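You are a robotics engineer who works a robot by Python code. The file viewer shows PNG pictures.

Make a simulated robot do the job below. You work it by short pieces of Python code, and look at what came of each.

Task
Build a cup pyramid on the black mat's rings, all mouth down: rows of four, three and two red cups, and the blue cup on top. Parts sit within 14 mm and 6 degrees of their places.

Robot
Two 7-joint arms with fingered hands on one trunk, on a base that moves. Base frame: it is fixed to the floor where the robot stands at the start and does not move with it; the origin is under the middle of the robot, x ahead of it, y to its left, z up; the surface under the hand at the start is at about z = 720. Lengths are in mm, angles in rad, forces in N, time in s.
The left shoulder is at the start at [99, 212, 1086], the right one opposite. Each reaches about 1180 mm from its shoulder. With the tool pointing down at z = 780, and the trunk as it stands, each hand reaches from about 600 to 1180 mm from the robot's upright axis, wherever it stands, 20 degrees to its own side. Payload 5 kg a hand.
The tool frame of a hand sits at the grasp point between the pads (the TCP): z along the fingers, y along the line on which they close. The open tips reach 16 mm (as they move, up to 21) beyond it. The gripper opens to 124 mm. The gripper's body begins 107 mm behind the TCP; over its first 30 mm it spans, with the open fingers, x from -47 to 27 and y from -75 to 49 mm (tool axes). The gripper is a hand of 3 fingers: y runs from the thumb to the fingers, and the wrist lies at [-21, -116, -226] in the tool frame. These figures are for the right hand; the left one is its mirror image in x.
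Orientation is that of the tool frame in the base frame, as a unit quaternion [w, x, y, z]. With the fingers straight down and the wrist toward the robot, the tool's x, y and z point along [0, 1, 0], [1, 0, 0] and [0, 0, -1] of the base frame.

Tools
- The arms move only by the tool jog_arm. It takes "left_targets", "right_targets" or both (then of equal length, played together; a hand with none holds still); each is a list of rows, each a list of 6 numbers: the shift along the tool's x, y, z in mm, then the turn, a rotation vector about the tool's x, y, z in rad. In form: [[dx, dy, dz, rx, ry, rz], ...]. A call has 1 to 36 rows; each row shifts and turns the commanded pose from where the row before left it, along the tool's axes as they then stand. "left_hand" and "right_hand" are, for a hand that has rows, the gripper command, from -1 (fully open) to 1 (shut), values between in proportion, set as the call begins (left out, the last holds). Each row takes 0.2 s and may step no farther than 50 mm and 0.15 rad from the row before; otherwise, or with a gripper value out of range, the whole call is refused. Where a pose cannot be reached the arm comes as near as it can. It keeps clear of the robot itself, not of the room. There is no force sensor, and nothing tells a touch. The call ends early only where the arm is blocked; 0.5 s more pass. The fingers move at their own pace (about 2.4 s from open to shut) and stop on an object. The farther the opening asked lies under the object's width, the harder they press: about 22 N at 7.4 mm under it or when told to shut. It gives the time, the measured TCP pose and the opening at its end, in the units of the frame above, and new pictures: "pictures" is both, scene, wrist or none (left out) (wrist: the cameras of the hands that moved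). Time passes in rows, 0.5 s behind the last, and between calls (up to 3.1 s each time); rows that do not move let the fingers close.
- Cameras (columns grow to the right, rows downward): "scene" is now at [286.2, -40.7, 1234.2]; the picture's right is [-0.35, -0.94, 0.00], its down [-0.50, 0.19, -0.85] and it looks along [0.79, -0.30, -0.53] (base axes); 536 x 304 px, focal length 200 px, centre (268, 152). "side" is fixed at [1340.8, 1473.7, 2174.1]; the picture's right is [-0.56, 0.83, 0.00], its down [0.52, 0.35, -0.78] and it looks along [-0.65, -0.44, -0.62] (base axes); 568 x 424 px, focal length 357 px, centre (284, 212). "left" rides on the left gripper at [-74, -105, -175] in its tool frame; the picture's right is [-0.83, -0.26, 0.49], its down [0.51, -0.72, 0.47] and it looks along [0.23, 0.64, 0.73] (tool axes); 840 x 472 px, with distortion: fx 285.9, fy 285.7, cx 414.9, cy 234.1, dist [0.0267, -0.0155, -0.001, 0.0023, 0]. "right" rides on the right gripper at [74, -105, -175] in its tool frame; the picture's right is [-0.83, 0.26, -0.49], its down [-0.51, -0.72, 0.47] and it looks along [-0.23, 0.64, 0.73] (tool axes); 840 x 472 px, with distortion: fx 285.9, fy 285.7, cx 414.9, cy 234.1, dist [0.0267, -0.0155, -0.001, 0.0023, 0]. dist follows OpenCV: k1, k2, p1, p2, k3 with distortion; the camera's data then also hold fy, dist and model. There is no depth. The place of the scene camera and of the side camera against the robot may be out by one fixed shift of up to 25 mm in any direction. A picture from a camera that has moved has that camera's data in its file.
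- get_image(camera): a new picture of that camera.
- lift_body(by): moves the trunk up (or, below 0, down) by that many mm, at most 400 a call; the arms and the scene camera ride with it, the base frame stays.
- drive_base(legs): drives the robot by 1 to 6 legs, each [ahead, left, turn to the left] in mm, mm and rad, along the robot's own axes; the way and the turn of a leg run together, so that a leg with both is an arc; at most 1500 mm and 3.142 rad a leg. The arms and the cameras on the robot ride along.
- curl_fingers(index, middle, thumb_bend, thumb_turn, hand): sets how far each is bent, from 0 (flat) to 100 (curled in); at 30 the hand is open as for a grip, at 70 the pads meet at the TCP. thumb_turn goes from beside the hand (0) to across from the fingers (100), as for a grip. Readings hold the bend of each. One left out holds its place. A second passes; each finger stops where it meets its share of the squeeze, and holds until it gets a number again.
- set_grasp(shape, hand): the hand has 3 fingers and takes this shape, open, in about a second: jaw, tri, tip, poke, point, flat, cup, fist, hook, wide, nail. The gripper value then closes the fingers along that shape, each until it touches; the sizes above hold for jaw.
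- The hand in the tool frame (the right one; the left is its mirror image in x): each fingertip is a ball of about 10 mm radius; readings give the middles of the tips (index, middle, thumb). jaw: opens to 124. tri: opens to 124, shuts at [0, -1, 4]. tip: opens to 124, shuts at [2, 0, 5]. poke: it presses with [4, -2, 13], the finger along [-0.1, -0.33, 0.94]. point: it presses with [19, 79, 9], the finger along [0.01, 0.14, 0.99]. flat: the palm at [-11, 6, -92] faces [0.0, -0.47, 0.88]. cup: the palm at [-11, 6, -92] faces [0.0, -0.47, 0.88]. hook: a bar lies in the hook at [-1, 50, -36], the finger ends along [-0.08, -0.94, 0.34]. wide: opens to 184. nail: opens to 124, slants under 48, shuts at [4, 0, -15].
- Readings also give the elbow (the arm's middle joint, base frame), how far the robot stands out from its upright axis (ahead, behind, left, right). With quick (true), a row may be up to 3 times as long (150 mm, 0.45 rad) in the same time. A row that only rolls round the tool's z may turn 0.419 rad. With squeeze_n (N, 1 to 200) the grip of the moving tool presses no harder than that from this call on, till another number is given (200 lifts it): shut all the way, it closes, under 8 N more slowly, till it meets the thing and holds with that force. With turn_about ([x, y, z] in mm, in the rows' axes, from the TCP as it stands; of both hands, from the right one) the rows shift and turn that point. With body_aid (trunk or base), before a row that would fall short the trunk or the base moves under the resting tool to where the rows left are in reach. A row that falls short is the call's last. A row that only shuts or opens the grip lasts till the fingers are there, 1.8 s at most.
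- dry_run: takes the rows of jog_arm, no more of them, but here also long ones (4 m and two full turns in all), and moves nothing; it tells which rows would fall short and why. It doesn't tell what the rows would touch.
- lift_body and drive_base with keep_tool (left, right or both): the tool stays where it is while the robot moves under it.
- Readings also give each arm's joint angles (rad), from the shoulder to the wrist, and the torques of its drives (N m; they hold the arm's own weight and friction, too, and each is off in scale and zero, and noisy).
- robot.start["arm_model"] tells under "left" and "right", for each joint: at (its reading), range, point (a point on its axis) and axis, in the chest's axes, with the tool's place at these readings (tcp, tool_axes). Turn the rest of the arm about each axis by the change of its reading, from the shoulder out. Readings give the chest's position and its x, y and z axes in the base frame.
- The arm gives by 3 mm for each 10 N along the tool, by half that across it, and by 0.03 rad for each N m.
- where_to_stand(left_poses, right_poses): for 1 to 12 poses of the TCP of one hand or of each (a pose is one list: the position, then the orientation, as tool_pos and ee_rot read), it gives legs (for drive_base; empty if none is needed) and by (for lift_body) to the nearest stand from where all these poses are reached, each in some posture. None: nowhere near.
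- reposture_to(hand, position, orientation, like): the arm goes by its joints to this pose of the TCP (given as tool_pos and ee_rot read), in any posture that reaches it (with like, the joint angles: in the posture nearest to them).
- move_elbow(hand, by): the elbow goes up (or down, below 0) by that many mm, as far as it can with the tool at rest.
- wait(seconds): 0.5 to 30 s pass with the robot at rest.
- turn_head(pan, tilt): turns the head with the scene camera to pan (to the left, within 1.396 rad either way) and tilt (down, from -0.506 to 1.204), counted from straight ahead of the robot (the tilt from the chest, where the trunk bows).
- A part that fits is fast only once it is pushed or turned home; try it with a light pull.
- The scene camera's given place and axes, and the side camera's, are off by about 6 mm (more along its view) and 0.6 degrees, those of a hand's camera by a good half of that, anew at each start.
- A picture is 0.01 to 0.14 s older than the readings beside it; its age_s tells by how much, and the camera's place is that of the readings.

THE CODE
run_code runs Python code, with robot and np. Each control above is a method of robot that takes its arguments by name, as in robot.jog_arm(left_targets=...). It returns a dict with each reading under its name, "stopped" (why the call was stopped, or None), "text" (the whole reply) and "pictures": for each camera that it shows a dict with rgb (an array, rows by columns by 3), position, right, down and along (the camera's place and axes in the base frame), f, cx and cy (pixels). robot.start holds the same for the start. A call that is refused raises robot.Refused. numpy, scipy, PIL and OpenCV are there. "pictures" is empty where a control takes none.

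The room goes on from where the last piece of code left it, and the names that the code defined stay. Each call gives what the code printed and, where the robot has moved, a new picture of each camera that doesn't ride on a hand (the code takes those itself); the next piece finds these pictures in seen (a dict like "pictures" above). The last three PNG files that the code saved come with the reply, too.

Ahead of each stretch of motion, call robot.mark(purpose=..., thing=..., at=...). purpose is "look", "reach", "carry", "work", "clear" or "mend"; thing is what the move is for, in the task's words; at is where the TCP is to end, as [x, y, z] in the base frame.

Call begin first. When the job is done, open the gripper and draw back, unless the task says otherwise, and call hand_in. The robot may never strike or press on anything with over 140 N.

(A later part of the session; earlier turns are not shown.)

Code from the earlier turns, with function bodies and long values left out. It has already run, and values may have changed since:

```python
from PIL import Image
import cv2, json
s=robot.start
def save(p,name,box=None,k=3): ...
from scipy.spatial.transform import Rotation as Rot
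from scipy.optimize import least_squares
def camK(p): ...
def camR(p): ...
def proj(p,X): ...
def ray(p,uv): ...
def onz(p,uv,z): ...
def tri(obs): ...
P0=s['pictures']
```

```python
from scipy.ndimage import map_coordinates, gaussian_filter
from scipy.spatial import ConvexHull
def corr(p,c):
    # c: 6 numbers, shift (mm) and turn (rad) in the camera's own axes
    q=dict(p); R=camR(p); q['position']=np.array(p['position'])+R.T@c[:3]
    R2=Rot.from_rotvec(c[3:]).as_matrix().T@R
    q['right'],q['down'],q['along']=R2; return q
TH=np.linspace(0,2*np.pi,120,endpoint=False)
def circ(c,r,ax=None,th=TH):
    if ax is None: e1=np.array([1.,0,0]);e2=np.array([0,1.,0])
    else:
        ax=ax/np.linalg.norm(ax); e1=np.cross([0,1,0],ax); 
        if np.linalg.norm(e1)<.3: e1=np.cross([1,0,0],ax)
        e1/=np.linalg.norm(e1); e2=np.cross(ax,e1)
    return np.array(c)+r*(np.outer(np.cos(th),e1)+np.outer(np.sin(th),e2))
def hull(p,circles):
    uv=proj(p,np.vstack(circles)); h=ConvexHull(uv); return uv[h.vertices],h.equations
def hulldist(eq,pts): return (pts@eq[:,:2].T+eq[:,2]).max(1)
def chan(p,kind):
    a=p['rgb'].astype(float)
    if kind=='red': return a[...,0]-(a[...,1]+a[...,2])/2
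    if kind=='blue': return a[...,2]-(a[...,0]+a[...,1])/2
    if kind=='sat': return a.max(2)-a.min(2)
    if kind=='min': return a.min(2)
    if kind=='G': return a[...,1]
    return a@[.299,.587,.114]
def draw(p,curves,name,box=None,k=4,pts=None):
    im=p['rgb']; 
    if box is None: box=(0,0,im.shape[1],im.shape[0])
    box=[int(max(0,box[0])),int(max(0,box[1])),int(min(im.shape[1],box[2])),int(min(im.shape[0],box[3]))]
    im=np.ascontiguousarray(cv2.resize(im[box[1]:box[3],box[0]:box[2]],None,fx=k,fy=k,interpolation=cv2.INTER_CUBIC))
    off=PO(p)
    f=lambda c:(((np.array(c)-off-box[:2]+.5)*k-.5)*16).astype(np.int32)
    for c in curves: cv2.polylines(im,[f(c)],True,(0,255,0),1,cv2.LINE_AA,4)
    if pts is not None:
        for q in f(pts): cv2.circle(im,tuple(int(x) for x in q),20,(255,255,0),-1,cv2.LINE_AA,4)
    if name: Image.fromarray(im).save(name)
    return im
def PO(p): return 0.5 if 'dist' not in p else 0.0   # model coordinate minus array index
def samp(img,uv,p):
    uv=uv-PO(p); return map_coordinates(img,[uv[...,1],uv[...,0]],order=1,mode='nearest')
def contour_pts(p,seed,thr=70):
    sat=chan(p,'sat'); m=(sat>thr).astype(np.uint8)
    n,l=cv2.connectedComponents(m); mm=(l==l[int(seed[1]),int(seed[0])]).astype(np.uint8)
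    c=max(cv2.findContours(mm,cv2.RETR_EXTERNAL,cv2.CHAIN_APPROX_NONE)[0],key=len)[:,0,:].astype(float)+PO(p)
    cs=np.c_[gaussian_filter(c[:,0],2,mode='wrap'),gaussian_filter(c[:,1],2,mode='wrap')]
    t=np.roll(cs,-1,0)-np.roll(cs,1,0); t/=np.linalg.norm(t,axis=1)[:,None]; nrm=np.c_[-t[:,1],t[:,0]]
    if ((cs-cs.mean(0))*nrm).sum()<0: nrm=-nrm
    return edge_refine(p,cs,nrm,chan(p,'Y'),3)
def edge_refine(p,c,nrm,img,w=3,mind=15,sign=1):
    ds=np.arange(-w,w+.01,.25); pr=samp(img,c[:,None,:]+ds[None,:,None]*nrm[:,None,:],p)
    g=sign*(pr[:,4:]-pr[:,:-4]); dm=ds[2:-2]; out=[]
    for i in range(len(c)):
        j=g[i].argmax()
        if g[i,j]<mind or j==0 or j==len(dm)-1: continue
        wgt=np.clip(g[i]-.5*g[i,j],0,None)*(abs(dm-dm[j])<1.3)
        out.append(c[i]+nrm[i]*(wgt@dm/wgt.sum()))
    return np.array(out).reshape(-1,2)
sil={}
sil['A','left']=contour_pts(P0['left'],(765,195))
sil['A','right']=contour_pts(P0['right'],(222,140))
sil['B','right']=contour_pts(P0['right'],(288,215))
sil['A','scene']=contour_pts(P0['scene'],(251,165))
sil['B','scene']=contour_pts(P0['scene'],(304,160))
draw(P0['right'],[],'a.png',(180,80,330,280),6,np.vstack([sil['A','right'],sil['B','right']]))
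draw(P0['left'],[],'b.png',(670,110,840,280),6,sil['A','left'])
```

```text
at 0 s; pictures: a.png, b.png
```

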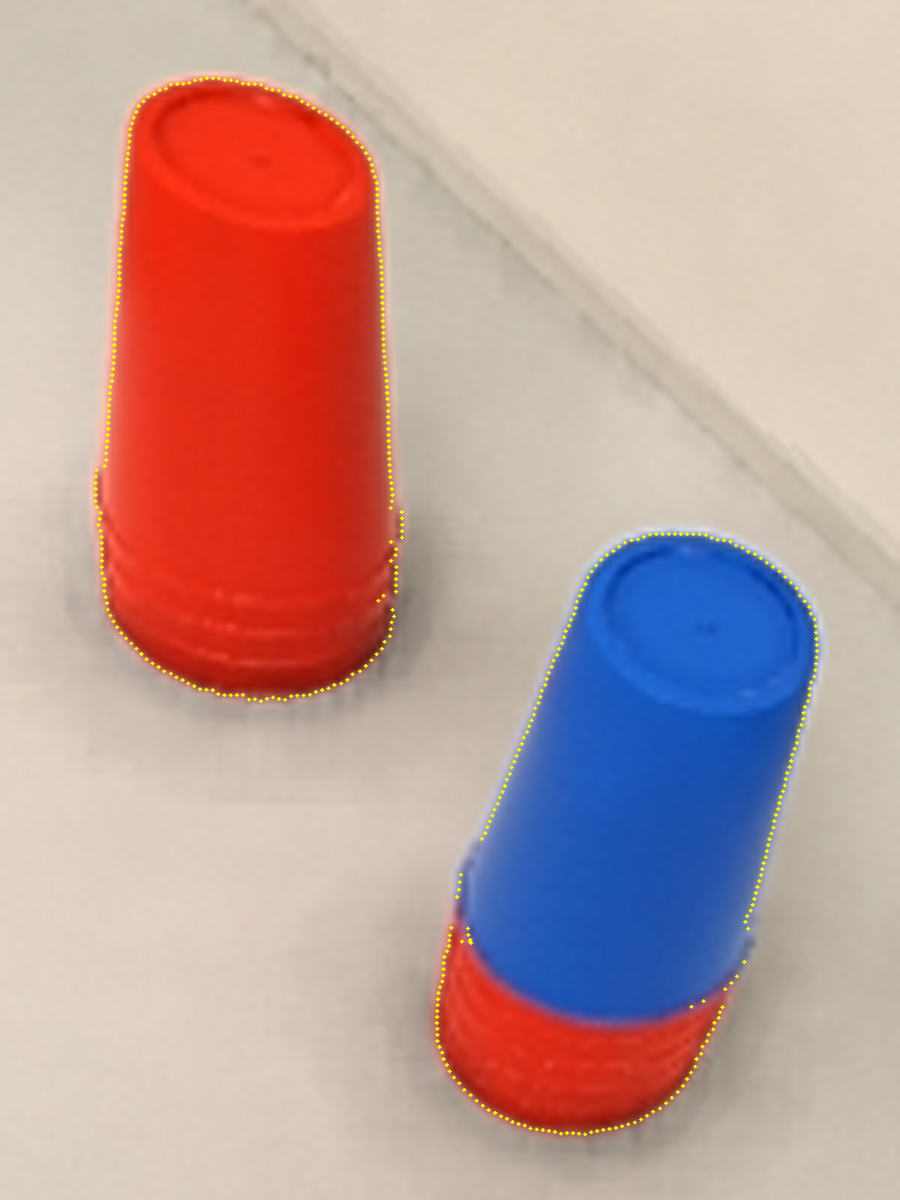

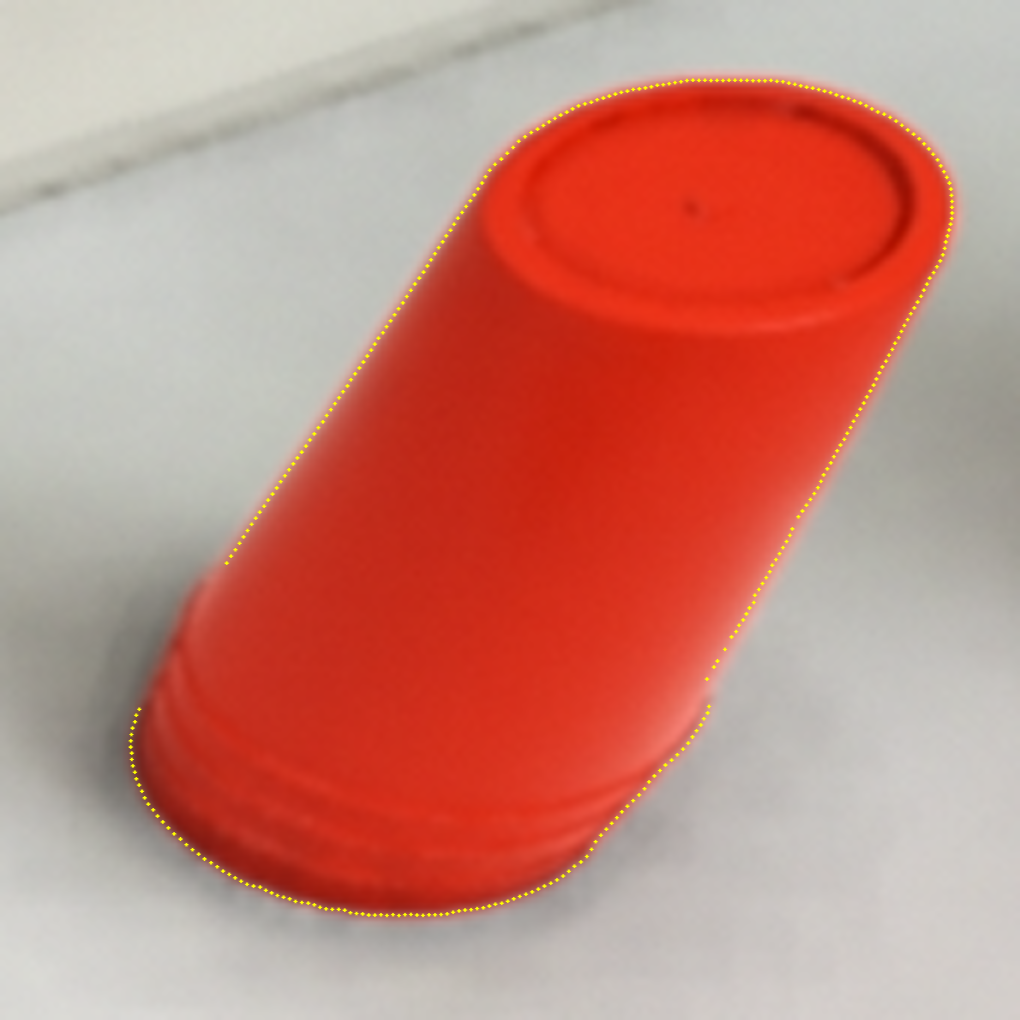

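```python
def matpts(m):
    # m: cx,cy,z,yaw,pitch,rr,L,W
    u=np.array([np.sin(m[3]),np.cos(m[3]),0]); n=np.array([np.cos(m[3]),-np.sin(m[3]),0]); c=np.array(m[:3])
    rings=[c+u*m[4]*(i-1.5) for i in range(4)]
    cor=[c-u*m[6]/2+n*m[7]/2,c-u*m[6]/2-n*m[7]/2,c+u*m[6]/2-n*m[7]/2,c+u*m[6]/2+n*m[7]/2]
    return np.array(rings),np.array(cor),u,n
def stackdist(p,xy,z0,n,cp,pts):
    H,rt,rb,rm,pit=cp
    c=lambda z,r:circ([xy[0],xy[1],z],r)
    zt=z0+(n-1)*pit
    _,e1=hull(p,[c(zt+H,rt),c(zt,rb)]); _,e2=hull(p,[c(z0,rm),c(zt+2,rm)])
    return np.minimum(hulldist(e1,pts),hulldist(e2,pts))
cams=['left','right','scene','side']
sig={'left':[2.5]*3+[.004]*3,'right':[2.5]*3+[.004]*3,'scene':[15]*3+[.008]*3,'side':[15]*3+[.008]*3}
ptobs=[('left','cor',0,(681.8,373.7)),('right','cor',0,(69.7,169.2)),
 ('scene','cor',0,(213,223.7)),('scene','cor',1,(205.5,272.5)),('scene','cor',2,(12.3,291)),('scene','cor',3,(61,235.5)),
 ('side','cor',0,(121,260.3)),('side','cor',1,(144.7,248.5)),('side','cor',2,(180,293.3)),('side','cor',3,(154.3,308.3)),
 ('scene','ring',3,(77.5,257.5)),('scene','ring',2,(110.5,254.5)),('scene','ring',1,(142.5,251.7)),('scene','ring',0,(174.5,249)),
 ('left','ring',2,(491,446)),('left','ring',1,(551,448))]
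sil['A','side']=np.zeros((0,2))
def unpack(x):
    return dict(m=x[:8],A=x[8:10],B=x[10:12],cp=x[12:17],cc={c:x[17+6*i:23+6*i] for i,c in enumerate(cams)})
ringobs={};edgeobs={}
def matres(q,m,ro,eo):
    rings,cor,u,n=matpts(m); r=[]
    for i,pts in ro:
        X=onz(q,pts,m[2]); d=X-rings[i]; d=d/np.linalg.norm(d,axis=1)[:,None]
        Y=rings[i]+d*m[5]; t=np.cross([0,0,1],d); a=proj(q,Y); b=proj(q,Y+t*.1)-a; b/=np.linalg.norm(b,axis=1)[:,None]
        r.append(((pts-a)*np.c_[-b[:,1],b[:,0]]).sum(1))
    for i,pts in eo:
        X=onz(q,pts,m[2]); t=cor[(i+1)%4]-cor[i]; t/=np.linalg.norm(t)
        Y=cor[i]+np.outer((X-cor[i])@t,t); a=proj(q,Y); b=proj(q,Y+t*.1)-a; b/=np.linalg.norm(b,axis=1)[:,None]
        r.append(((pts-a)*np.c_[-b[:,1],b[:,0]]).sum(1))
    return np.concatenate(r) if r else np.zeros(0)
def res(x,usept=True):
    U=unpack(x); Q={c:corr(P0[c],U['cc'][c]) for c in cams}; r=[]
    rings,cor,u,n=matpts(U['m'])
    if usept:
        for c,k,i,uv in ptobs: r.append((proj(Q[c],(cor if k=='cor' else rings)[i])[0]-uv)/.7)
    for (k,c),pts in sil.items():
        if len(pts): r.append(stackdist(Q[c],U[k],U['m'][2]-1.5,4 if k=='A' else 6,U['cp'],pts)/1.0)
    for c in ringobs: r.append(matres(Q[c],U['m'],ringobs[c],edgeobs[c])/1.0)
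    for c in cams: r.append(U['cc'][c]/sig[c])
    r.append([(U['m'][5]-40)/10,(U['m'][2]-722)/6])
    return np.concatenate(r)
x0=np.r_[690,195,724,.265,81,39,430,143, 818,-180,740,-335, 143,24,36,38,13,np.zeros(24)]
xs=np.r_[1,1,1,.01,np.ones(13),np.tile([1,1,1,.002,.002,.002],4)]
sol=least_squares(res,x0,x_scale=xs,loss='soft_l1'); U=unpack(sol.x); print(U)
def mat_extract(q,m,mask=None):
    rings,cor,u,n=matpts(m); Y=chan(q,'Y'); sat=chan(q,'sat'); h,w=Y.shape; ro=[];eo=[]
    inside=lambda a:(a[:,0]>5)&(a[:,0]<w-6)&(a[:,1]>5)&(a[:,1]<h-6)
    for i in range(4):
        th=np.linspace(0,2*np.pi,60,endpoint=False); X=circ(rings[i],m[5],None,th)
        d=(X-rings[i])@u/m[5]; ok=np.ones(len(X),bool)
        if i>0: ok&=d>-.75
        if i<3: ok&=d<.75
        X=X[ok]; a=proj(q,X); t=np.cross([0,0,1],X-rings[i]); b=proj(q,X+t*.01)-a; b/=np.linalg.norm(b,axis=1)[:,None]; nr=np.c_[-b[:,1],b[:,0]]
        ok=inside(a)&((X-q['position'])@q['along']>50); a=a[ok];nr=nr[ok]; pts=[]
        W=4 if 'dist' in q else 2.5
        ds=np.arange(-W,W+.01,.25)
        for aa,nn in zip(a,nr):
            uv=aa+ds[:,None]*nn; pr=samp(Y,uv,q); j=pr.argmax()
            if samp(sat,uv,q).max()>30 or pr[0]>75 or pr[-1]>75 or pr[j]<max(pr[0],pr[-1])+25: continue
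            wg=np.clip(pr-(pr[j]+pr.min())/2,0,None); pts.append(aa+nn*(wg@ds/wg.sum()))
        if len(pts)>3: ro.append((i,np.array(pts)))
    for i in range(4):
        L=np.linalg.norm(cor[(i+1)%4]-cor[i]); X=cor[i]+np.outer(np.linspace(.04,.96,int(L/8)),cor[(i+1)%4]-cor[i])
        a=proj(q,X); b=proj(q,X+(cor[(i+1)%4]-cor[i])*.001)-a; b/=np.linalg.norm(b,axis=1)[:,None]; nr=np.c_[-b[:,1],b[:,0]]
        o=proj(q,X+(np.array(m[:3])-X)*.01)-a; nr*=-np.sign((o*nr).sum(1))[:,None]
        ok=inside(a)&((X-q['position'])@q['along']>50)
        ok&=(samp(Y,a-4*nr,q)<65)&(samp(Y,a+4*nr,q)>130)&(samp(sat,a+4*nr,q)<35)
        if ok.sum()>2:
            pts=edge_refine(q,a[ok],nr[ok],Y,3.5,30)
            if len(pts)>2: eo.append((i,pts))
    return ro,eo
for it in range(2):
    for c in cams: ringobs[c],edgeobs[c]=mat_extract(corr(P0[c],U['cc'][c]),U['m'])
    sol=least_squares(res,sol.x,x_scale=xs,loss='soft_l1',args=(False,)); U=unpack(sol.x)
np.set_printoptions(precision=4)
print(U); print(np.sqrt(np.diag(np.linalg.inv(sol.jac.T@sol.jac)))[:17]); print(np.std(sol.fun))
print(matpts(U['m'])[0])
def allpts(c): return np.vstack([p for i,p in ringobs[c]+edgeobs[c]])
q=corr(P0['left'],U['cc']['left']); draw(q,[proj(q,circ(r,U['m'][5])) for r in matpts(U['m'])[0]],'a.png',(380,350,760,472),4,allpts('left'))
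q=corr(P0['scene'],U['cc']['scene']); draw(q,[proj(q,circ(r,U['m'][5])) for r in matpts(U['m'])[0]],'b.png',(0,200,240,304),6,allpts('scene'))
q=corr(P0['right'],U['cc']['right']); H,rt,rb,rm,pit=U['cp']; z0=U['m'][2]-1.5
draw(q,[proj(q,circ([*U[k],z0+i*pit],rm)) for k,n in(('A',4),('B',6)) for i in range(n)]+[proj(q,circ([*U[k],z0+(n-1)*pit+H],rt)) for k,n in(('A',4),('B',6))],'c.png',(180,80,330,280),6)
```

```text
{'m': array([688.66, 196.44, 726.94,   0.27,  79.32,  40.  , 416.38, 138.6 ]), 'A': array([ 819.32, -180.01]), 'B': array([ 742.47, -335.28]), 'cp': array([132.85,  24.94,  36.2 ,  37.58,  15.16]), 'cc': {'left': array([-0.59, -2.69,  0.73, -0.  ,  0.  , -0.  ]), 'right': array([-1.09,  2.09, -0.51,  0.  ,  0.  , -0.  ]), 'scene': array([ 1.23, 15.28,  4.44, -0.  , -0.  ,  0.  ]), 'side': array([ 8.42,  2.69,  2.23, -0.  ,  0.01, -0.  ])}}
{'m': array([691.0141, 196.2783, 727.1938,   0.2692,  78.8946,  38.6301, 418.0849, 138.8969]), 'A': array([ 820.3314, -180.416 ]), 'B': array([ 742.9752, -335.4484]), 'cp': array([132.6293,  24.9498,  36.1969,  37.5744,  15.1717]), 'cc': {'left': array([-0.133 , -2.3862,  0.4278, -0.0045, -0.001 , -0.0046]), 'right': array([-1.5242,  1.5421, -0.3953,  0.003 ,  0.0043,  0.0009]), 'scene': array([ 0.9939, 15.5647,  4.9477, -0.0003, -0.002 ,  0.0054]), 'side': array([ 4.3614,  1.7302, -4.9453, -0.0033,  0.0089, -0.0009])}}
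[2.5585 2.8355 3.6377 0.0033 0.5397 0.2772 2.5957 0.8883 2.5272 2.3664 2.4081 2.5988 1.155  0.1752 0.2587 0.2461 0.3146]
0.32077099926265845
[[659.5444  82.1973 727.1938]
 [680.5242 158.2513 727.1938]
 [701.504  234.3053 727.1938]
 [722.4838 310.3593 727.1938]]
at 0 s; pictures: a.png, b.png, c.png
```

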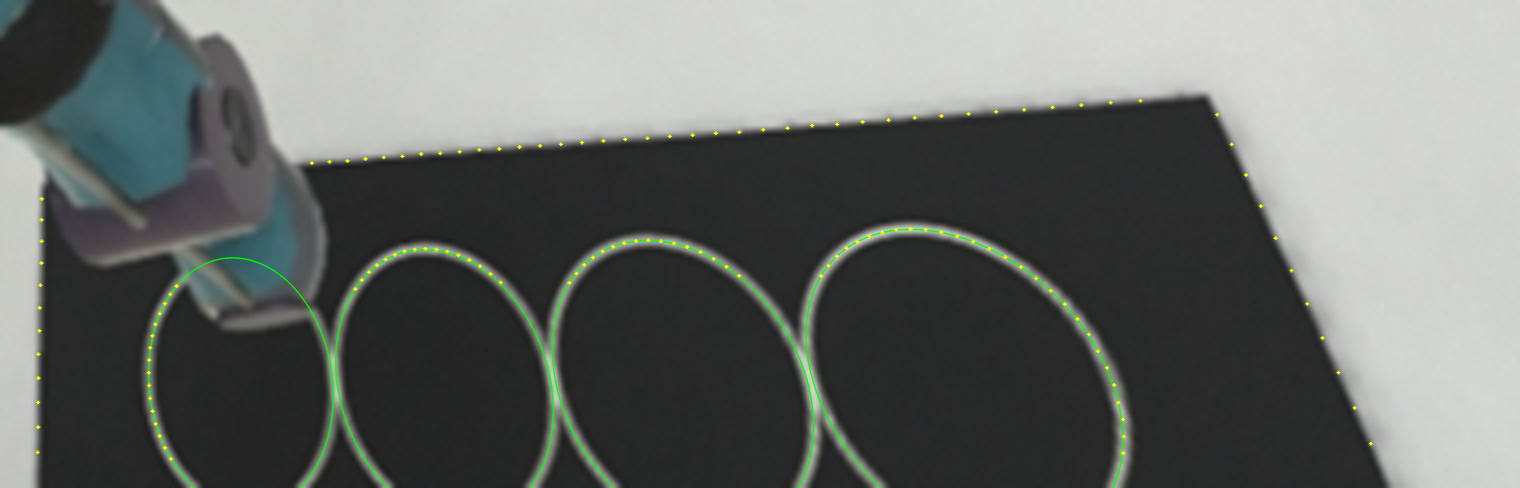

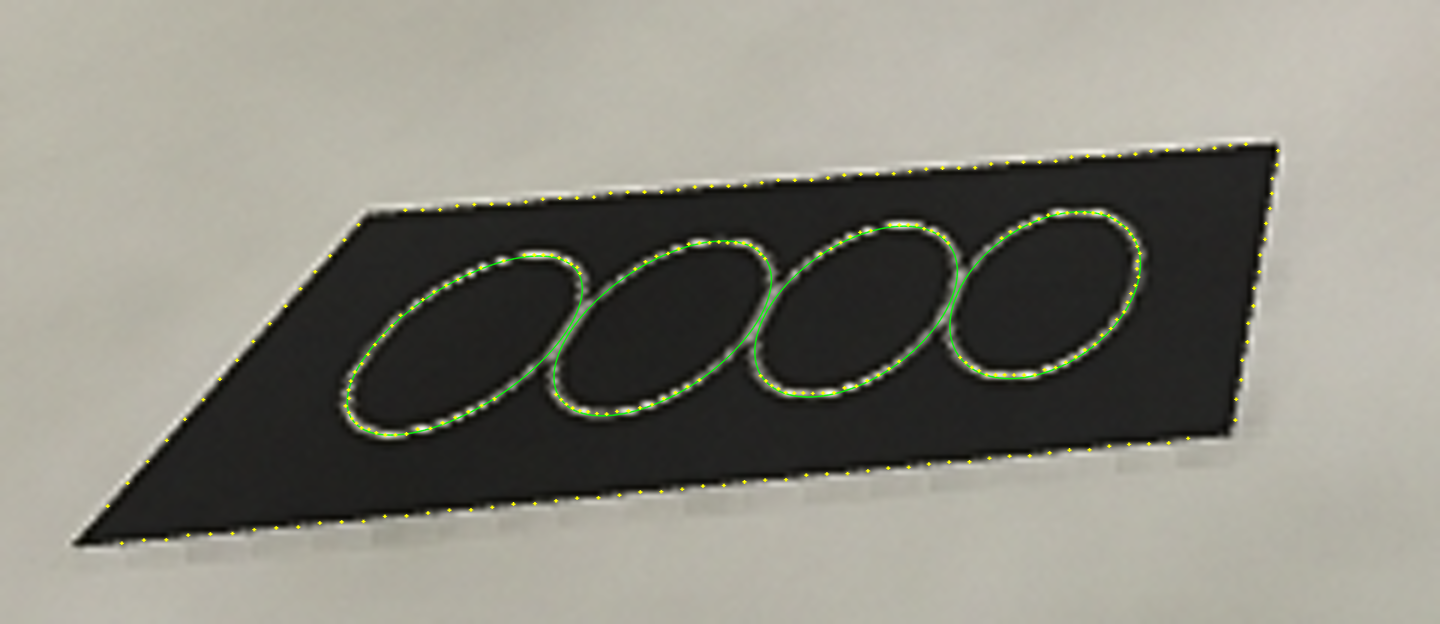

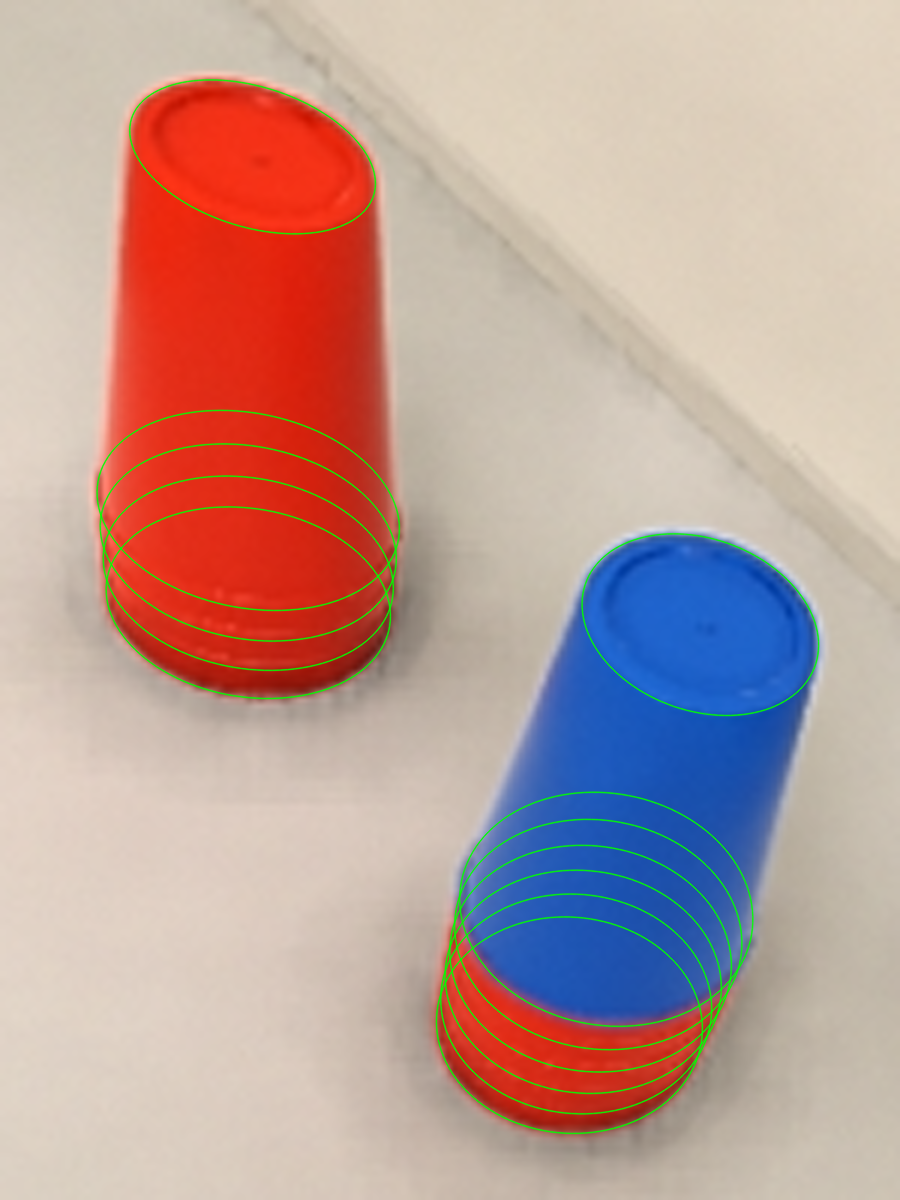

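```python
AM=s['arm_model']
def fk(h,q,chest=None):
    m=AM[h]; R=np.eye(3); t=np.zeros(3); pts=[]
    for i in range(7):
        p=np.array(m['point'][i]); a=np.array(m['axis'][i]); a=a/np.linalg.norm(a)
        pts.append(R@p+t)
        Ri=Rot.from_rotvec(a*(q[i]-m['at'][i])).as_matrix()
        t=R@(p-Ri@p)+t; R=R@Ri
    P=R@np.array(m['tcp'])+t; T=R@np.array(m['tool_axes']).T
    cp,cA=chest if chest is not None else (np.array(s['chest position']),np.array(s['chest axes']).T)
    return cp+cA@P, cA@T, np.array(pts)@cA.T+cp
def Rdown(yaw,tx=0,ty=0):
    R=np.array([[0,1,0],[1,0,0],[0,0,-1.]]).T
    return Rot.from_euler('z',yaw,degrees=True).as_matrix()@R@Rot.from_rotvec(np.radians([tx,ty,0])).as_matrix()
def ik(h,P,R,q0,chest=None,wc=.3):
    rg=np.array(AM[h]['range']); mid=rg.mean(1); hw=(rg[:,1]-rg[:,0])/2
    def f(q):
        p,T,_=fk(h,q,chest)
        return np.r_[p-P,300*Rot.from_matrix(T@R.T).as_rotvec(),wc*((q-mid)/hw)**3,.05*(q-q0)]
    r=least_squares(f,np.clip(q0,rg[:,0]+1e-3,rg[:,1]-1e-3),bounds=(rg[:,0],rg[:,1]),max_nfev=80)
    return r.x,np.linalg.norm(r.fun[:6]),np.minimum(r.x-rg[:,0],rg[:,1]-r.x).min()
np.set_printoptions(precision=2)
print(fk('right',AM['right']['at']))
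print(fk('left',AM['left']['at']))
rings=matpts(U['m'])[0]
T={'A':[820,-180,880],'Aup':[820,-180,1020],'B':[743,-335,835],'Bup':[743,-335,1050],'r1L':[*rings[3][:2],835],'r1R':[*rings[0][:2],835],'r2L':[712,272,1000],'r3L':[701,234,1130],'top':[691,196,1265]}
for h in('right','left'):
  for yaw in ([-15,15,45,75] if h=='right' else [-75,-45,-15]):
    print(h,yaw)
    for k,P in T.items():
        q,e,mg=ik(h,np.array(P,float),Rdown(yaw),np.array(AM[h]['at']))
        print('  ',k,q,round(e,1),round(mg,2),fk(h,q)[2][3].round())
```

```text
(array([ 590.44, -486.8 , 1090.61]), array([[ 0.,  1.,  0.],
       [ 1., -0., -0.],
       [-0.,  0., -1.]]), array([[  99.25, -128.8 , 1086.9 ],
       [  99.25, -212.5 , 1086.9 ],
       [  99.23, -356.1 , 1087.04],
       [ 129.89, -690.9 , 1106.12],
       [ 250.29, -653.8 , 1179.53],
       [ 474.56, -508.1 , 1316.11],
       [ 507.65, -508.1 , 1272.23]]))
(array([ 787.85,  151.  , 1042.96]), array([[-0.,  1., -0.],
       [ 1.,  0.,  0.],
       [ 0.,  0., -1.]]), array([[  99.25,  127.1 , 1086.9 ],
       [  99.25,  210.9 , 1086.9 ],
       [ 215.14,  277.8 , 1035.16],
       [ 506.14,  417.4 ,  938.81],
       [ 582.22,  346.4 , 1040.88],
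       [ 672.11,  172.3 , 1268.48],
       [ 705.14,  172.3 , 1224.53]]))
right -15
   A [-0.43  2.44  0.93  1.87  1.17 -1.08  1.55] 0.0 0.12 [ 445. -498. 1256.]
   Aup [-0.34  2.41  1.11  1.81  1.35 -1.25  1.35] 0.0 0.16 [ 419. -509. 1287.]
   B [-0.24  2.15  0.64  2.05  1.04 -0.94  1.49] 0.0 0.42 [ 331. -602. 1243.]
   Bup [ 0.07  2.17  0.71  1.97  1.46 -1.12  1.17] 0.0 0.4 [ 276. -594. 1317.]
   r1L [-1.05  2.57  1.57  2.09  0.78 -1.2   1.83] 252.7 0.0 [ 517. -443. 1041.]
   r1R [-1.    2.57  1.57  2.18  0.87 -1.6   1.83] 70.2 0.0 [ 519. -443. 1060.]
   r2L [-0.71  2.57  1.57  2.09  1.12 -1.26  1.81] 222.2 0.0 [ 509. -443. 1181.]
   r3L [-0.46  2.57  1.57  2.04  1.36 -1.31  1.74] 197.0 0.0 [ 473. -443. 1279.]
   top [-0.25  2.57  1.57  1.93  1.56 -1.36  1.63] 180.8 0.0 [ 424. -443. 1355.]
right 15
   A [-0.5   2.32  1.02  1.84  1.29 -0.82  0.9 ] 0.0 0.25 [ 421. -543. 1219.]
   Aup [-0.32  2.33  1.07  1.78  1.55 -0.95  0.74] 0.0 0.24 [ 396. -538. 1277.]
   B [-0.24  2.05  0.64  1.98  1.3  -0.64  0.73] 0.0 0.52 [ 301. -627. 1219.]
   Bup [ 0.08  2.09  0.7   1.9   1.74 -0.9   0.46] 0.0 0.47 [ 259. -616. 1292.]
   r1L [-1.07  2.57  1.57  2.06  0.76 -0.98  1.4 ] 213.3 0.0 [ 517. -443. 1033.]
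   r1R [-1.    2.57  1.57  2.15  0.87 -1.37  1.38] 25.3 0.0 [ 519. -443. 1060.]
   r2L [-0.74  2.57  1.57  2.06  1.1  -1.04  1.37] 181.5 0.0 [ 512. -443. 1171.]
   r3L [-0.49  2.57  1.57  2.01  1.36 -1.09  1.3 ] 156.1 0.0 [ 478. -443. 1270.]
   top [-0.27  2.57  1.57  1.89  1.6  -1.15  1.17] 140.8 0.0 [ 430. -443. 1346.]
right 45
   A [-0.5   2.31  0.99  1.71  1.86 -0.65 -0.04] 0.0 0.26 [ 419. -546. 1216.]
   Aup [-0.46  2.29  1.23  1.66  1.91 -0.93 -0.05] 0.0 0.28 [ 406. -551. 1233.]
   B [-0.31  2.04  0.7   1.83  1.99 -0.6  -0.35] 0.0 0.53 [ 306. -630. 1203.]
   Bup [ 0.01  2.09  0.72  1.75  2.2  -0.91 -0.36] 0.0 0.47 [ 273. -615. 1281.]
   r1L [-1.07  2.57  1.57  2.    0.92 -0.74  0.88] 187.7 0.0 [ 517. -443. 1033.]
   r1R [-0.79  2.57  1.34  2.07  1.11 -0.92  0.9 ] 0.0 0.0 [ 516. -444. 1141.]
   r2L [-0.76  2.57  1.57  2.    1.26 -0.82  0.83] 154.9 0.0 [ 513. -443. 1163.]
   r3L [-0.52  2.57  1.57  1.94  1.54 -0.88  0.74] 130.3 0.0 [ 484. -443. 1258.]
   top [-0.31  2.57  1.57  1.82  1.8  -0.97  0.61] 117.5 0.0 [ 440. -443. 1334.]
right 75
   A [-0.65  2.33  1.17  1.52  2.26 -0.92 -0.86] 0.0 0.23 [ 443. -535. 1175.]
   Aup [-0.56  2.34  1.33  1.46  2.25 -1.13 -0.76] 0.0 0.22 [ 436. -531. 1210.]
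   B [ 1.61  1.04 -0.81  1.65  1.78 -1.38 -0.83] 0.0 0.63 [ 333. -612.  961.]
   Bup [-0.24  2.11  0.98  1.56  2.43 -1.21 -0.96] 0.0 0.44 [ 319. -607. 1247.]
   r1L [-1.06  2.57  1.57  1.93  1.32 -0.6   0.15] 184.3 0.0 [ 517. -443. 1036.]
   r1R [-0.75  2.56  1.28  1.94  1.64 -0.7   0.03] 0.0 0.0 [ 513. -445. 1156.]
   r2L [-0.77  2.57  1.57  1.92  1.64 -0.69  0.12] 151.4 0.0 [ 514. -443. 1157.]
   r3L [-0.55  2.57  1.57  1.86  1.9  -0.79  0.04] 128.6 0.0 [ 489. -443. 1246.]
   top [-0.35  2.57  1.57  1.74  2.14 -0.91 -0.06] 118.8 0.0 [ 450. -443. 1319.]
left -75
   A [ 1.9   0.19 -1.05  1.35  1.35 -1.31 -0.29] 0.0 0.6 [559. 273. 963.]
   Aup [ 2.15  0.2  -1.12  1.29  1.55 -1.35 -0.25] 0.0 0.6 [ 575.  273. 1078.]
   B [ 1.96  0.02 -1.29  1.34  1.3  -1.13 -0.06] 0.0 0.42 [567. 185. 983.]
   Bup [ 2.26 -0.02 -1.22  1.25  1.54 -1.28 -0.04] 0.0 0.38 [ 575.  168. 1126.]
   r1L [ 1.41  0.93 -0.5   1.73  1.62 -1.53 -0.75] 0.0 0.48 [333. 584. 895.]
   r1R [ 1.49  0.71 -0.71  2.02  1.4  -1.45 -0.29] 0.0 0.5 [401. 507. 860.]
   r2L [ 1.78  0.95 -0.67  1.75  1.78 -1.61 -0.54] 0.0 0.4 [382. 586. 991.]
   r3L [ 2.02  0.84 -0.68  1.69  1.83 -1.74 -0.39] 0.0 0.26 [ 436.  551. 1054.]
   top [ 2.32  0.73 -0.79  1.52  1.92 -1.82 -0.29] 0.0 0.19 [ 468.  510. 1156.]
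left -45
   A [ 1.84  0.19 -1.02  1.52  0.94 -1.38  0.32] 0.0 0.6 [551. 273. 937.]
   Aup [ 2.16  0.23 -1.17  1.46  1.23 -1.36  0.4 ] 0.0 0.63 [ 573.  287. 1083.]
   B [ 1.99  0.02 -1.37  1.47  0.96 -1.21  0.66] 0.0 0.42 [570. 187. 995.]
   Bup [ 2.3  -0.01 -1.28  1.38  1.24 -1.34  0.61] 0.0 0.39 [ 574.  172. 1142.]
   r1L [ 1.25  0.91 -0.33  1.91  1.29 -1.45 -0.22] 0.0 0.56 [301. 582. 860.]
   r1R [ 1.4   0.69 -0.65  2.17  1.02 -1.52  0.25] 0.0 0.35 [387. 498. 832.]
   r2L [ 1.54  0.77 -0.28  1.93  1.32 -1.78 -0.05] 0.0 0.22 [397. 536. 899.]
   r3L [ 1.96  0.86 -0.6   1.85  1.54 -1.73  0.11] 0.0 0.28 [ 425.  559. 1039.]
   top [ 2.33  0.78 -0.79  1.68  1.66 -1.78  0.19] 0.0 0.23 [ 453.  528. 1156.]
left -15
   A [ 1.9   0.17 -1.13  1.57  0.71 -1.56  0.91] 0.0 0.45 [559. 259. 958.]
   Aup [ 2.2   0.18 -1.23  1.51  0.99 -1.56  0.96] 0.0 0.45 [ 576.  265. 1098.]
   B [ 2.09 -0.05 -1.5   1.47  0.84 -1.43  1.27] 0.0 0.36 [ 573.  153. 1036.]
   Bup [ 2.4  -0.07 -1.4   1.38  1.14 -1.52  1.18] 0.0 0.33 [ 563.  144. 1188.]
   r1L [ 1.22  0.93 -0.37  2.05  0.95 -1.48  0.38] 0.0 0.46 [292. 587. 859.]
   r1R [ 1.54  0.73 -0.88  2.25  0.76 -1.64  0.88] 0.0 0.26 [410. 509. 875.]
   r2L [ 1.63  0.91 -0.49  2.06  1.13 -1.71  0.51] 0.0 0.3 [374. 579. 949.]
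   r3L [ 2.02  0.87 -0.68  1.97  1.29 -1.82  0.62] 0.0 0.19 [ 425.  562. 1055.]
   top [ 2.42  0.8  -0.91  1.79  1.46 -1.85  0.68] 0.0 0.16 [ 441.  533. 1185.]
at 0 s; pictures: none, as the robot has not moved
```

```python
qn=np.array([1.9,.3,-1.0,1.5,1.0,-1.4,-.3])
for h in('right',):
  for yaw in [-15,0,15,30,45,75]:
    print(h,yaw)
    for k,P in T.items():
        q,e,mg=ik(h,np.array(P,float),Rdown(yaw),qn)
        print('  ',k,q,round(e,1),round(mg,2),fk(h,q)[2][3].round(),fk(h,q)[2][5].round())
def quat(R):
    x,y,z,w=Rot.from_matrix(R).as_quat(); return [w,x,y,z]
def q2R(q): return Rot.from_quat([q[1],q[2],q[3],q[0]]).as_matrix()
for yaw in (-15,15,30):
    print(robot.where_to_stand(right_poses=[list(map(float,P))+quat(Rdown(yaw)) for k,P in T.items() if k!='top'])['text'])
```

```text
right -15
   A [ 2.    0.79 -1.27  1.87  0.86 -1.57  1.25] 0.0 0.44 [ 455. -529. 1025.] [ 703. -171. 1106.]
   Aup [ 2.23  0.77 -1.26  1.81  1.04 -1.68  1.19] 0.0 0.33 [ 467. -520. 1107.] [ 703. -171. 1246.]
   B [ 1.38  0.98 -0.6   2.05  0.73 -1.61  0.94] 0.0 0.4 [ 315. -598.  899.] [ 626. -326. 1061.]
   Bup [ 2.1   1.07 -1.01  1.97  1.12 -1.71  1.  ] 0.0 0.3 [ 356. -617. 1079.] [ 626. -326. 1276.]
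   r1L [ 2.2  -0.12 -1.62  1.46  0.94 -1.69  1.81] 0.0 0.29 [ 570. -121. 1082.] [ 605.  320. 1061.]
   r1R [ 2.24  0.36 -1.67  2.06  0.96 -1.72  1.93] 0.0 0.29 [ 559. -349. 1101.] [ 542.   92. 1061.]
   r2L [ 2.5  -0.03 -1.6   1.53  1.24 -1.7   1.79] 0.0 0.31 [ 555. -160. 1227.] [ 595.  281. 1226.]
   r3L [ 2.62  0.03 -1.47  1.52  1.34 -1.8   1.68] 0.0 0.2 [ 535. -192. 1287.] [ 584.  243. 1356.]
   top [ 2.8   0.07 -1.43  1.4   1.48 -1.86  1.53] 0.0 0.15 [ 493. -211. 1361.] [ 574.  205. 1491.]
right 0
   A [ 1.72  0.74 -0.89  1.87  0.8  -1.58  0.84] 0.0 0.43 [ 440. -514.  936.] [ 704. -201. 1106.]
   Aup [ 2.09  0.77 -1.07  1.81  1.05 -1.61  0.89] 0.0 0.39 [ 463. -525. 1063.] [ 704. -201. 1246.]
   B [ 1.29  0.96 -0.47  2.03  0.84 -1.51  0.64] 0.0 0.48 [ 301. -596.  881.] [ 627. -356. 1061.]
   Bup [ 2.06  1.1  -0.96  1.94  1.22 -1.58  0.73] 0.0 0.43 [ 341. -627. 1072.] [ 627. -356. 1276.]
   r1L [ 2.06 -0.05 -1.48  1.53  0.78 -1.64  1.52] 0.0 0.35 [ 571. -151. 1025.] [ 607.  289. 1061.]
   r1R [ 2.09  0.44 -1.51  2.1   0.84 -1.67  1.6 ] 0.0 0.34 [ 545. -382. 1037.] [ 544.   61. 1061.]
   r2L [ 2.42  0.03 -1.51  1.6   1.14 -1.63  1.55] 0.0 0.38 [ 567. -190. 1191.] [ 596.  251. 1226.]
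   r3L [ 2.55  0.08 -1.39  1.58  1.27 -1.72  1.44] 0.0 0.28 [ 548. -218. 1257.] [ 585.  213. 1356.]
   top [ 2.68  0.11 -1.27  1.46  1.37 -1.83  1.3 ] 0.0 0.18 [ 520. -229. 1318.] [ 575.  175. 1491.]
right 15
   A [ 1.65  0.73 -0.77  1.84  0.9  -1.5   0.53] 0.0 0.51 [ 431. -512.  913.] [ 714. -231. 1106.]
   Aup [ 2.02  0.78 -0.97  1.78  1.14 -1.53  0.6 ] 0.0 0.48 [ 457. -529. 1042.] [ 714. -231. 1246.]
   B [ 1.29  1.   -0.46  1.98  1.02 -1.38  0.36] 0.0 0.53 [ 291. -607.  893.] [ 637. -386. 1061.]
   Bup [ 1.85  1.04 -0.68  1.9   1.28 -1.6   0.42] 0.0 0.41 [ 353. -614. 1023.] [ 637. -386. 1276.]
   r1L [ 2.01  0.   -1.42  1.57  0.76 -1.52  1.25] 0.0 0.4 [ 570. -177. 1003.] [ 616.  260. 1061.]
   r1R [ 1.92  0.48 -1.34  2.11  0.78 -1.6   1.25] 0.0 0.4 [ 525. -402.  972.] [ 553.   32. 1061.]
   r2L [ 2.28  0.07 -1.37  1.64  1.04 -1.59  1.25] 0.0 0.42 [ 577. -211. 1133.] [ 606.  221. 1226.]
   r3L [ 2.42  0.11 -1.25  1.61  1.19 -1.69  1.17] 0.0 0.32 [ 564. -232. 1204.] [ 595.  183. 1356.]
   top [ 2.61  0.14 -1.18  1.49  1.35 -1.75  1.06] 0.0 0.26 [ 534. -245. 1287.] [ 585.  145. 1491.]
right 30
   A [ 1.65  0.74 -0.75  1.79  1.07 -1.41  0.25] 0.0 0.59 [ 427. -518.  916.] [ 730. -256. 1106.]
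   Aup [ 1.94  0.76 -0.85  1.73  1.24 -1.51  0.29] 0.0 0.5 [ 459. -521. 1016.] [ 730. -256. 1246.]
   B [ 1.29  0.99 -0.43  1.91  1.19 -1.35  0.05] 0.0 0.6 [ 293. -604.  889.] [ 653. -411. 1061.]
   Bup [ 1.83  1.04 -0.65  1.83  1.43 -1.55  0.14] 0.0 0.45 [ 354. -614. 1019.] [ 653. -411. 1276.]
   r1L [ 1.98  0.05 -1.38  1.59  0.82 -1.38  0.98] 0.0 0.45 [ 569. -199.  990.] [ 633.  234. 1061.]
   r1R [ 1.79  0.5  -1.19  2.1   0.82 -1.51  0.9 ] 0.0 0.41 [ 505. -411.  926.] [ 570.    6. 1061.]
   r2L [ 2.28  0.12 -1.36  1.65  1.12 -1.43  1.  ] 0.0 0.52 [ 577. -235. 1130.] [ 622.  196. 1226.]
   r3L [ 2.37  0.14 -1.19  1.62  1.23 -1.59  0.91] 0.0 0.42 [ 569. -247. 1180.] [ 611.  158. 1356.]
   top [ 2.49  0.13 -1.02  1.49  1.31 -1.74  0.8 ] 0.0 0.26 [ 553. -242. 1239.] [ 601.  120. 1491.]
right 45
   A [ 1.66  0.73 -0.73  1.71  1.24 -1.4  -0.06] 0.0 0.61 [ 431. -515.  917.] [ 753. -277. 1106.]
   Aup [ 1.95  0.76 -0.85  1.66  1.41 -1.48  0.  ] 0.0 0.53 [ 461. -521. 1019.] [ 753. -277. 1246.]
   B [ 1.33  0.99 -0.46  1.83  1.37 -1.35 -0.26] 0.0 0.66 [ 302. -604.  898.] [ 676. -432. 1061.]
   Bup [ 1.85  1.02 -0.66  1.75  1.58 -1.56 -0.14] 0.0 0.45 [ 361. -609. 1020.] [ 676. -432. 1276.]
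   r1L [ 2.    0.08 -1.39  1.57  0.96 -1.23  0.71] 0.0 0.48 [ 570. -217.  997.] [ 656.  213. 1061.]
   r1R [ 1.77  0.53 -1.14  2.07  0.95 -1.38  0.61] 0.0 0.44 [ 496. -424.  920.] [ 593.  -15. 1061.]
   r2L [ 2.23  0.14 -1.31  1.63  1.2  -1.34  0.7 ] 0.0 0.55 [ 577. -247. 1109.] [ 645.  175. 1226.]
   r3L [ 2.37  0.18 -1.19  1.6   1.35 -1.46  0.65] 0.0 0.55 [ 568. -263. 1178.] [ 634.  137. 1356.]
   top [ 2.47  0.15 -1.01  1.47  1.43 -1.64  0.55] 0.0 0.37 [ 555. -254. 1232.] [ 624.   99. 1491.]
right 75
   A [ 1.8   0.74 -0.89  1.52  1.63 -1.42 -0.64] 0.0 0.59 [ 452. -513.  960.] [ 811. -297. 1106.]
   Aup [ 2.07  0.74 -1.    1.46  1.78 -1.5  -0.58] 0.0 0.51 [ 473. -512. 1056.] [ 811. -297. 1246.]
   B [ 1.57  1.02 -0.74  1.65  1.75 -1.41 -0.83] 0.0 0.59 [ 334. -607.  948.] [ 734. -452. 1061.]
   Bup [ 2.09  1.03 -0.99  1.56  1.95 -1.57 -0.7 ] 0.0 0.44 [ 370. -608. 1075.] [ 734. -452. 1276.]
   r1L [ 1.96  0.08 -1.32  1.45  1.3  -1.12  0.  ] 0.0 0.49 [ 568. -218.  983.] [ 713.  193. 1061.]
   r1R [ 1.74  0.52 -1.07  1.94  1.3  -1.3  -0.04] 0.0 0.57 [ 493. -421.  909.] [ 650.  -35. 1061.]
   r2L [ 2.17  0.14 -1.23  1.51  1.48 -1.26  0.04] 0.0 0.54 [ 578. -246. 1082.] [ 703.  155. 1226.]
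   r3L [ 2.29  0.16 -1.1   1.48  1.6  -1.41  0.04] 0.0 0.56 [ 573. -256. 1147.] [ 692.  117. 1356.]
   top [ 2.45  0.14 -0.99  1.34  1.7  -1.57  0.  ] 0.0 0.44 [ 558. -251. 1221.] [ 682.   79. 1491.]
legs: [[75.0, 150.0, 0.0]]
by: 0.0
legs: [[0.0, 150.0, 0.0]]
by: 0.0
legs: []
by: 200.0
at 0 s; pictures: scene, side
```

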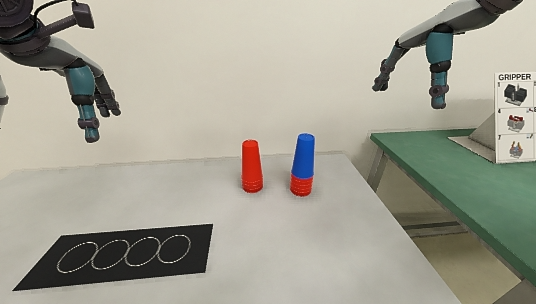

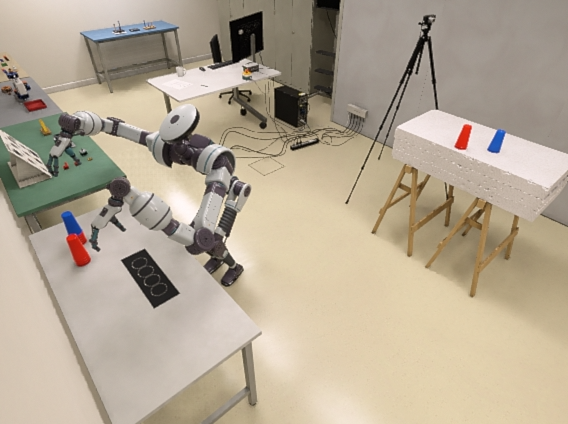

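```python
for h,yaws in (('right',(-15,15,30,45)),('left',(-15,-45,-75))):
  for yaw in yaws:
    out=[]
    for k,P in T.items():
        r=robot.where_to_stand(**{h+'_poses':[list(map(float,P))+quat(Rdown(yaw))]})
        out.append((k,r.get('legs'),r.get('by')))
    print(h,yaw,[o for o in out if o[1] or o[2] or o[1] is None])
```

```text
right -15 [('r1L', [[0.0, 75.0, 0.0]], 100.0), ('r2L', [], 200.0), ('r3L', [], -100.0), ('top', [[0.0, 75.0, 0.0]], 0.0)]
right 15 [('r1L', [], 100.0), ('r2L', [], -200.0), ('r3L', [], -100.0), ('top', [[0.0, 75.0, 0.0]], 0.0)]
right 30 [('r1L', [], 100.0), ('r2L', [], 200.0), ('r3L', [], -100.0), ('top', [[0.0, 75.0, 0.0]], 0.0)]
right 45 [('r1L', [], 100.0), ('r2L', [], -200.0), ('r3L', [], -100.0), ('top', [[0.0, 0.0, 0.262]], 0.0)]
left -15 [('Bup', [[75.0, 0.0, 0.0]], 0.0)]
left -45 [('Bup', [[0.0, -75.0, 0.0]], 0.0)]
left -75 [('A', [[75.0, 0.0, 0.0]], 0.0), ('Aup', [[75.0, 0.0, 0.0]], 0.0), ('B', [[75.0, 0.0, 0.0]], 0.0), ('Bup', [[75.0, 0.0, 0.0]], 0.0)]
at 0 s; pictures: scene, side
```

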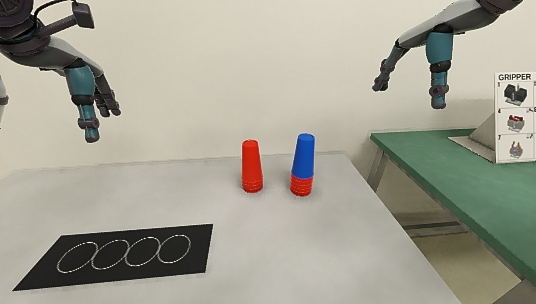

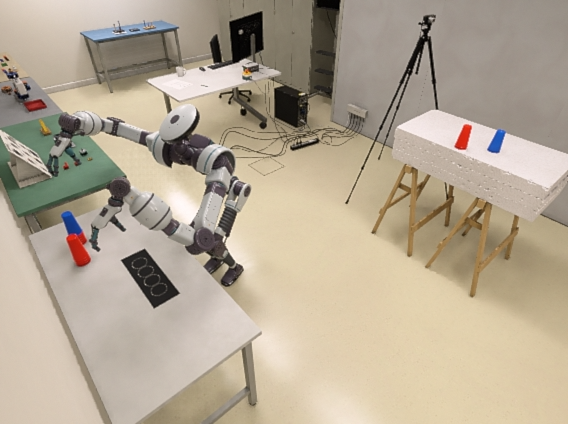

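```python
from scipy.spatial.transform import Slerp
cmd={h:(np.array(s[h+'_tool_pos'],float),Rdown(0)) for h in('left','right')}
def rows_from(start,poses):
    P,R=start; out=[]
    for P2,R2 in poses:
        out.append([float(v) for v in np.r_[R.T@(np.array(P2)-P),Rot.from_matrix(R.T@R2).as_rotvec()]]); P,R=np.array(P2,float),R2
    return out
def line(a,b,step=40,rs=.12):
    n=int(max(1,np.ceil(np.linalg.norm(np.array(b[0])-a[0])/step),np.ceil(Rot.from_matrix(a[1].T@b[1]).magnitude()/rs)))
    sl=Slerp([0,1],Rot.from_matrix([a[1],b[1]]))
    return [(a[0]+(np.array(b[0])-a[0])*t,sl(t).as_matrix()) for t in np.linspace(0,1,n+1)[1:]]
for yaw in(-15,-30,-45,-60):
    a=cmd['left']; b=(np.array([743,-335,1000.]),Rdown(yaw)); c=(np.array([743,-335,905.]),Rdown(yaw)); d=(np.array([743,-335,1050.]),Rdown(yaw))
    ps=line(a,b)+line(b,c)+line(c,d)
    r=robot.dry_run(left_targets=rows_from(a,ps)); print(yaw,len(ps),r['text'])
print(r.keys())
for yaw in(-15,15,30):
  for k in('r1L','r2L','r3L'):
    r=robot.where_to_stand(left_poses=[[650.,600.,1000.]+quat(Rdown(0))],right_poses=[list(map(float,T[k]))+quat(Rdown(yaw))]); print(yaw,k,r['legs'],r['by'])
```

```text
-15 20 every row is in reach
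left fingertips at the last pose, as now bent (base frame): [[809.0, -362.0, 1047.0], [816.0, -338.0, 1046.0], [674.0, -317.0, 1049.0]]
-30 20 every row is in reach
left fingertips at the last pose, as now bent (base frame): [[800.0, -379.0, 1047.0], [812.0, -357.0, 1046.0], [680.0, -299.0, 1049.0]]
-45 20 every row is in reach
left fingertips at the last pose, as now bent (base frame): [[787.0, -392.0, 1046.0], [805.0, -374.0, 1045.0], [692.0, -285.0, 1048.0]]
-60 20 every row is in reach
left fingertips at the last pose, as now bent (base frame): [[770.0, -401.0, 1047.0], [792.0, -389.0, 1046.0], [707.0, -273.0, 1049.0]]
dict_keys(['stopped', 'text', 'every row is in reach', 'left fingertips at the last pose, as now bent (base frame)', 'pictures'])
-15 r1L [[0.0, 75.0, 0.0]] 100.0
-15 r2L [] 200.0
-15 r3L [] -100.0
15 r1L [] 100.0
15 r2L [] -200.0
15 r3L [] -100.0
30 r1L [] 100.0
30 r2L [] 200.0
30 r3L [] -100.0
at 0 s; pictures: scene, side
```

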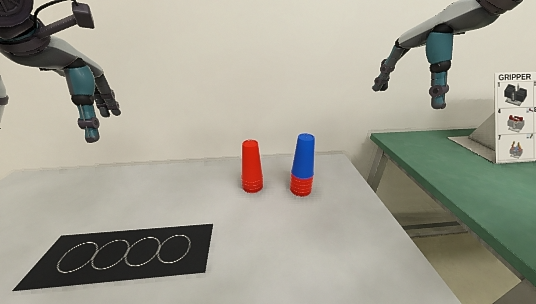

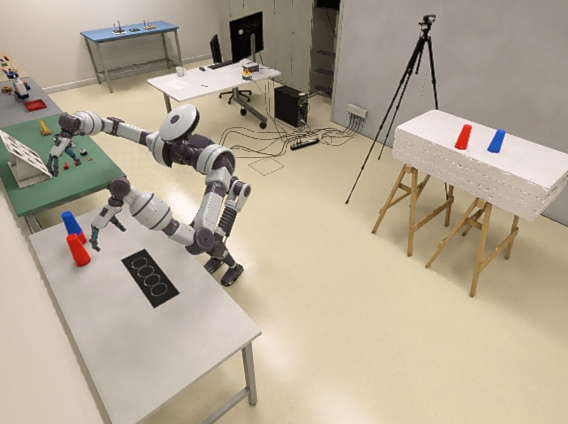

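```python
def seq(a,ws,step=400,rs=1):
    out=[]
    for w in ws: out+=line(a,w,step,rs); a=w
    return out
for yaw in(0,15):
    W=[[820,-180,950],[820,-180,876],[820,-180,1020],[722,310,900],[722,310,830],[722,310,900],[743,-335,950],[743,-335,830],[743,-335,1020],[712,272,1000],[660,82,900],[660,82,830],[680,158,1130],[701,234,1130]]
    ps=seq(cmd['right'],[(np.array(w,float),Rdown(yaw)) for w in W[:7]])
    print('R',yaw,robot.dry_run(right_targets=rows_from(cmd['right'],ps))['text'])
    for sub in (W[:7],W[6:]):
        ps=seq(cmd['left'],[(np.array(w,float)*[1,-1,1],Rdown(-yaw)) for w in sub])
        print('Lmirror',yaw,robot.dry_run(left_targets=rows_from(cmd['left'],ps))['text'])
for yaw in(-15,-30,-45):
    ps=seq(cmd['left'],[(np.array(w,float),Rdown(yaw)) for w in [[650,550,1000],[680,500,1270],[691,196,1270],[691,196,1230],[691,196,1310],[660,450,1310]]])
    print('Ltop',yaw,robot.dry_run(left_targets=rows_from(cmd['left'],ps))['text'])
```

```text
R 0 right hand would fall short: row 5, 6, 7, 8, 9 (row 5: joint 2 at its end (1 is at the shoulder); short by 81.0 mm and 0.0 rad; another posture of the arm reaches the last pose; with body_aid the robot looks for a place from which the rows are in reach)
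right fingertips at the last pose, as now bent (base frame): [[814.0, -325.0, 946.0], [815.0, -350.0, 945.0], [671.0, -334.0, 948.0]]
Lmirror 0 every row is in reach
left fingertips at the last pose, as now bent (base frame): [[814.0, 326.0, 947.0], [814.0, 351.0, 946.0], [671.0, 334.0, 949.0]]
Lmirror 0 every row is in reach
left fingertips at the last pose, as now bent (base frame): [[772.0, -244.0, 1127.0], [772.0, -219.0, 1126.0], [629.0, -235.0, 1129.0]]
R 15 right hand would fall short: row 5, 6, 7, 8, 9 (row 5: joint 2 at its end (1 is at the shoulder); short by 52.0 mm and 0.0 rad; another posture of the arm reaches the last pose; with body_aid the robot looks for a place from which the rows are in reach)
right fingertips at the last pose, as now bent (base frame): [[809.0, -307.0, 946.0], [817.0, -331.0, 945.0], [674.0, -352.0, 948.0]]
Lmirror 15 every row is in reach
left fingertips at the last pose, as now bent (base frame): [[809.0, 307.0, 947.0], [816.0, 332.0, 946.0], [673.0, 353.0, 949.0]]
Lmirror 15 every row is in reach
left fingertips at the last pose, as now bent (base frame): [[767.0, -262.0, 1127.0], [774.0, -237.0, 1126.0], [631.0, -216.0, 1129.0]]
Ltop -15 every row is in reach
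left fingertips at the last pose, as now bent (base frame): [[726.0, 422.0, 1307.0], [732.0, 447.0, 1306.0], [590.0, 468.0, 1309.0]]
Ltop -30 every row is in reach
left fingertips at the last pose, as now bent (base frame): [[717.0, 406.0, 1307.0], [729.0, 428.0, 1306.0], [597.0, 485.0, 1309.0]]
Ltop -45 every row is in reach
left fingertips at the last pose, as now bent (base frame): [[704.0, 393.0, 1307.0], [721.0, 411.0, 1306.0], [609.0, 500.0, 1309.0]]
at 0 s; pictures: scene, side
```

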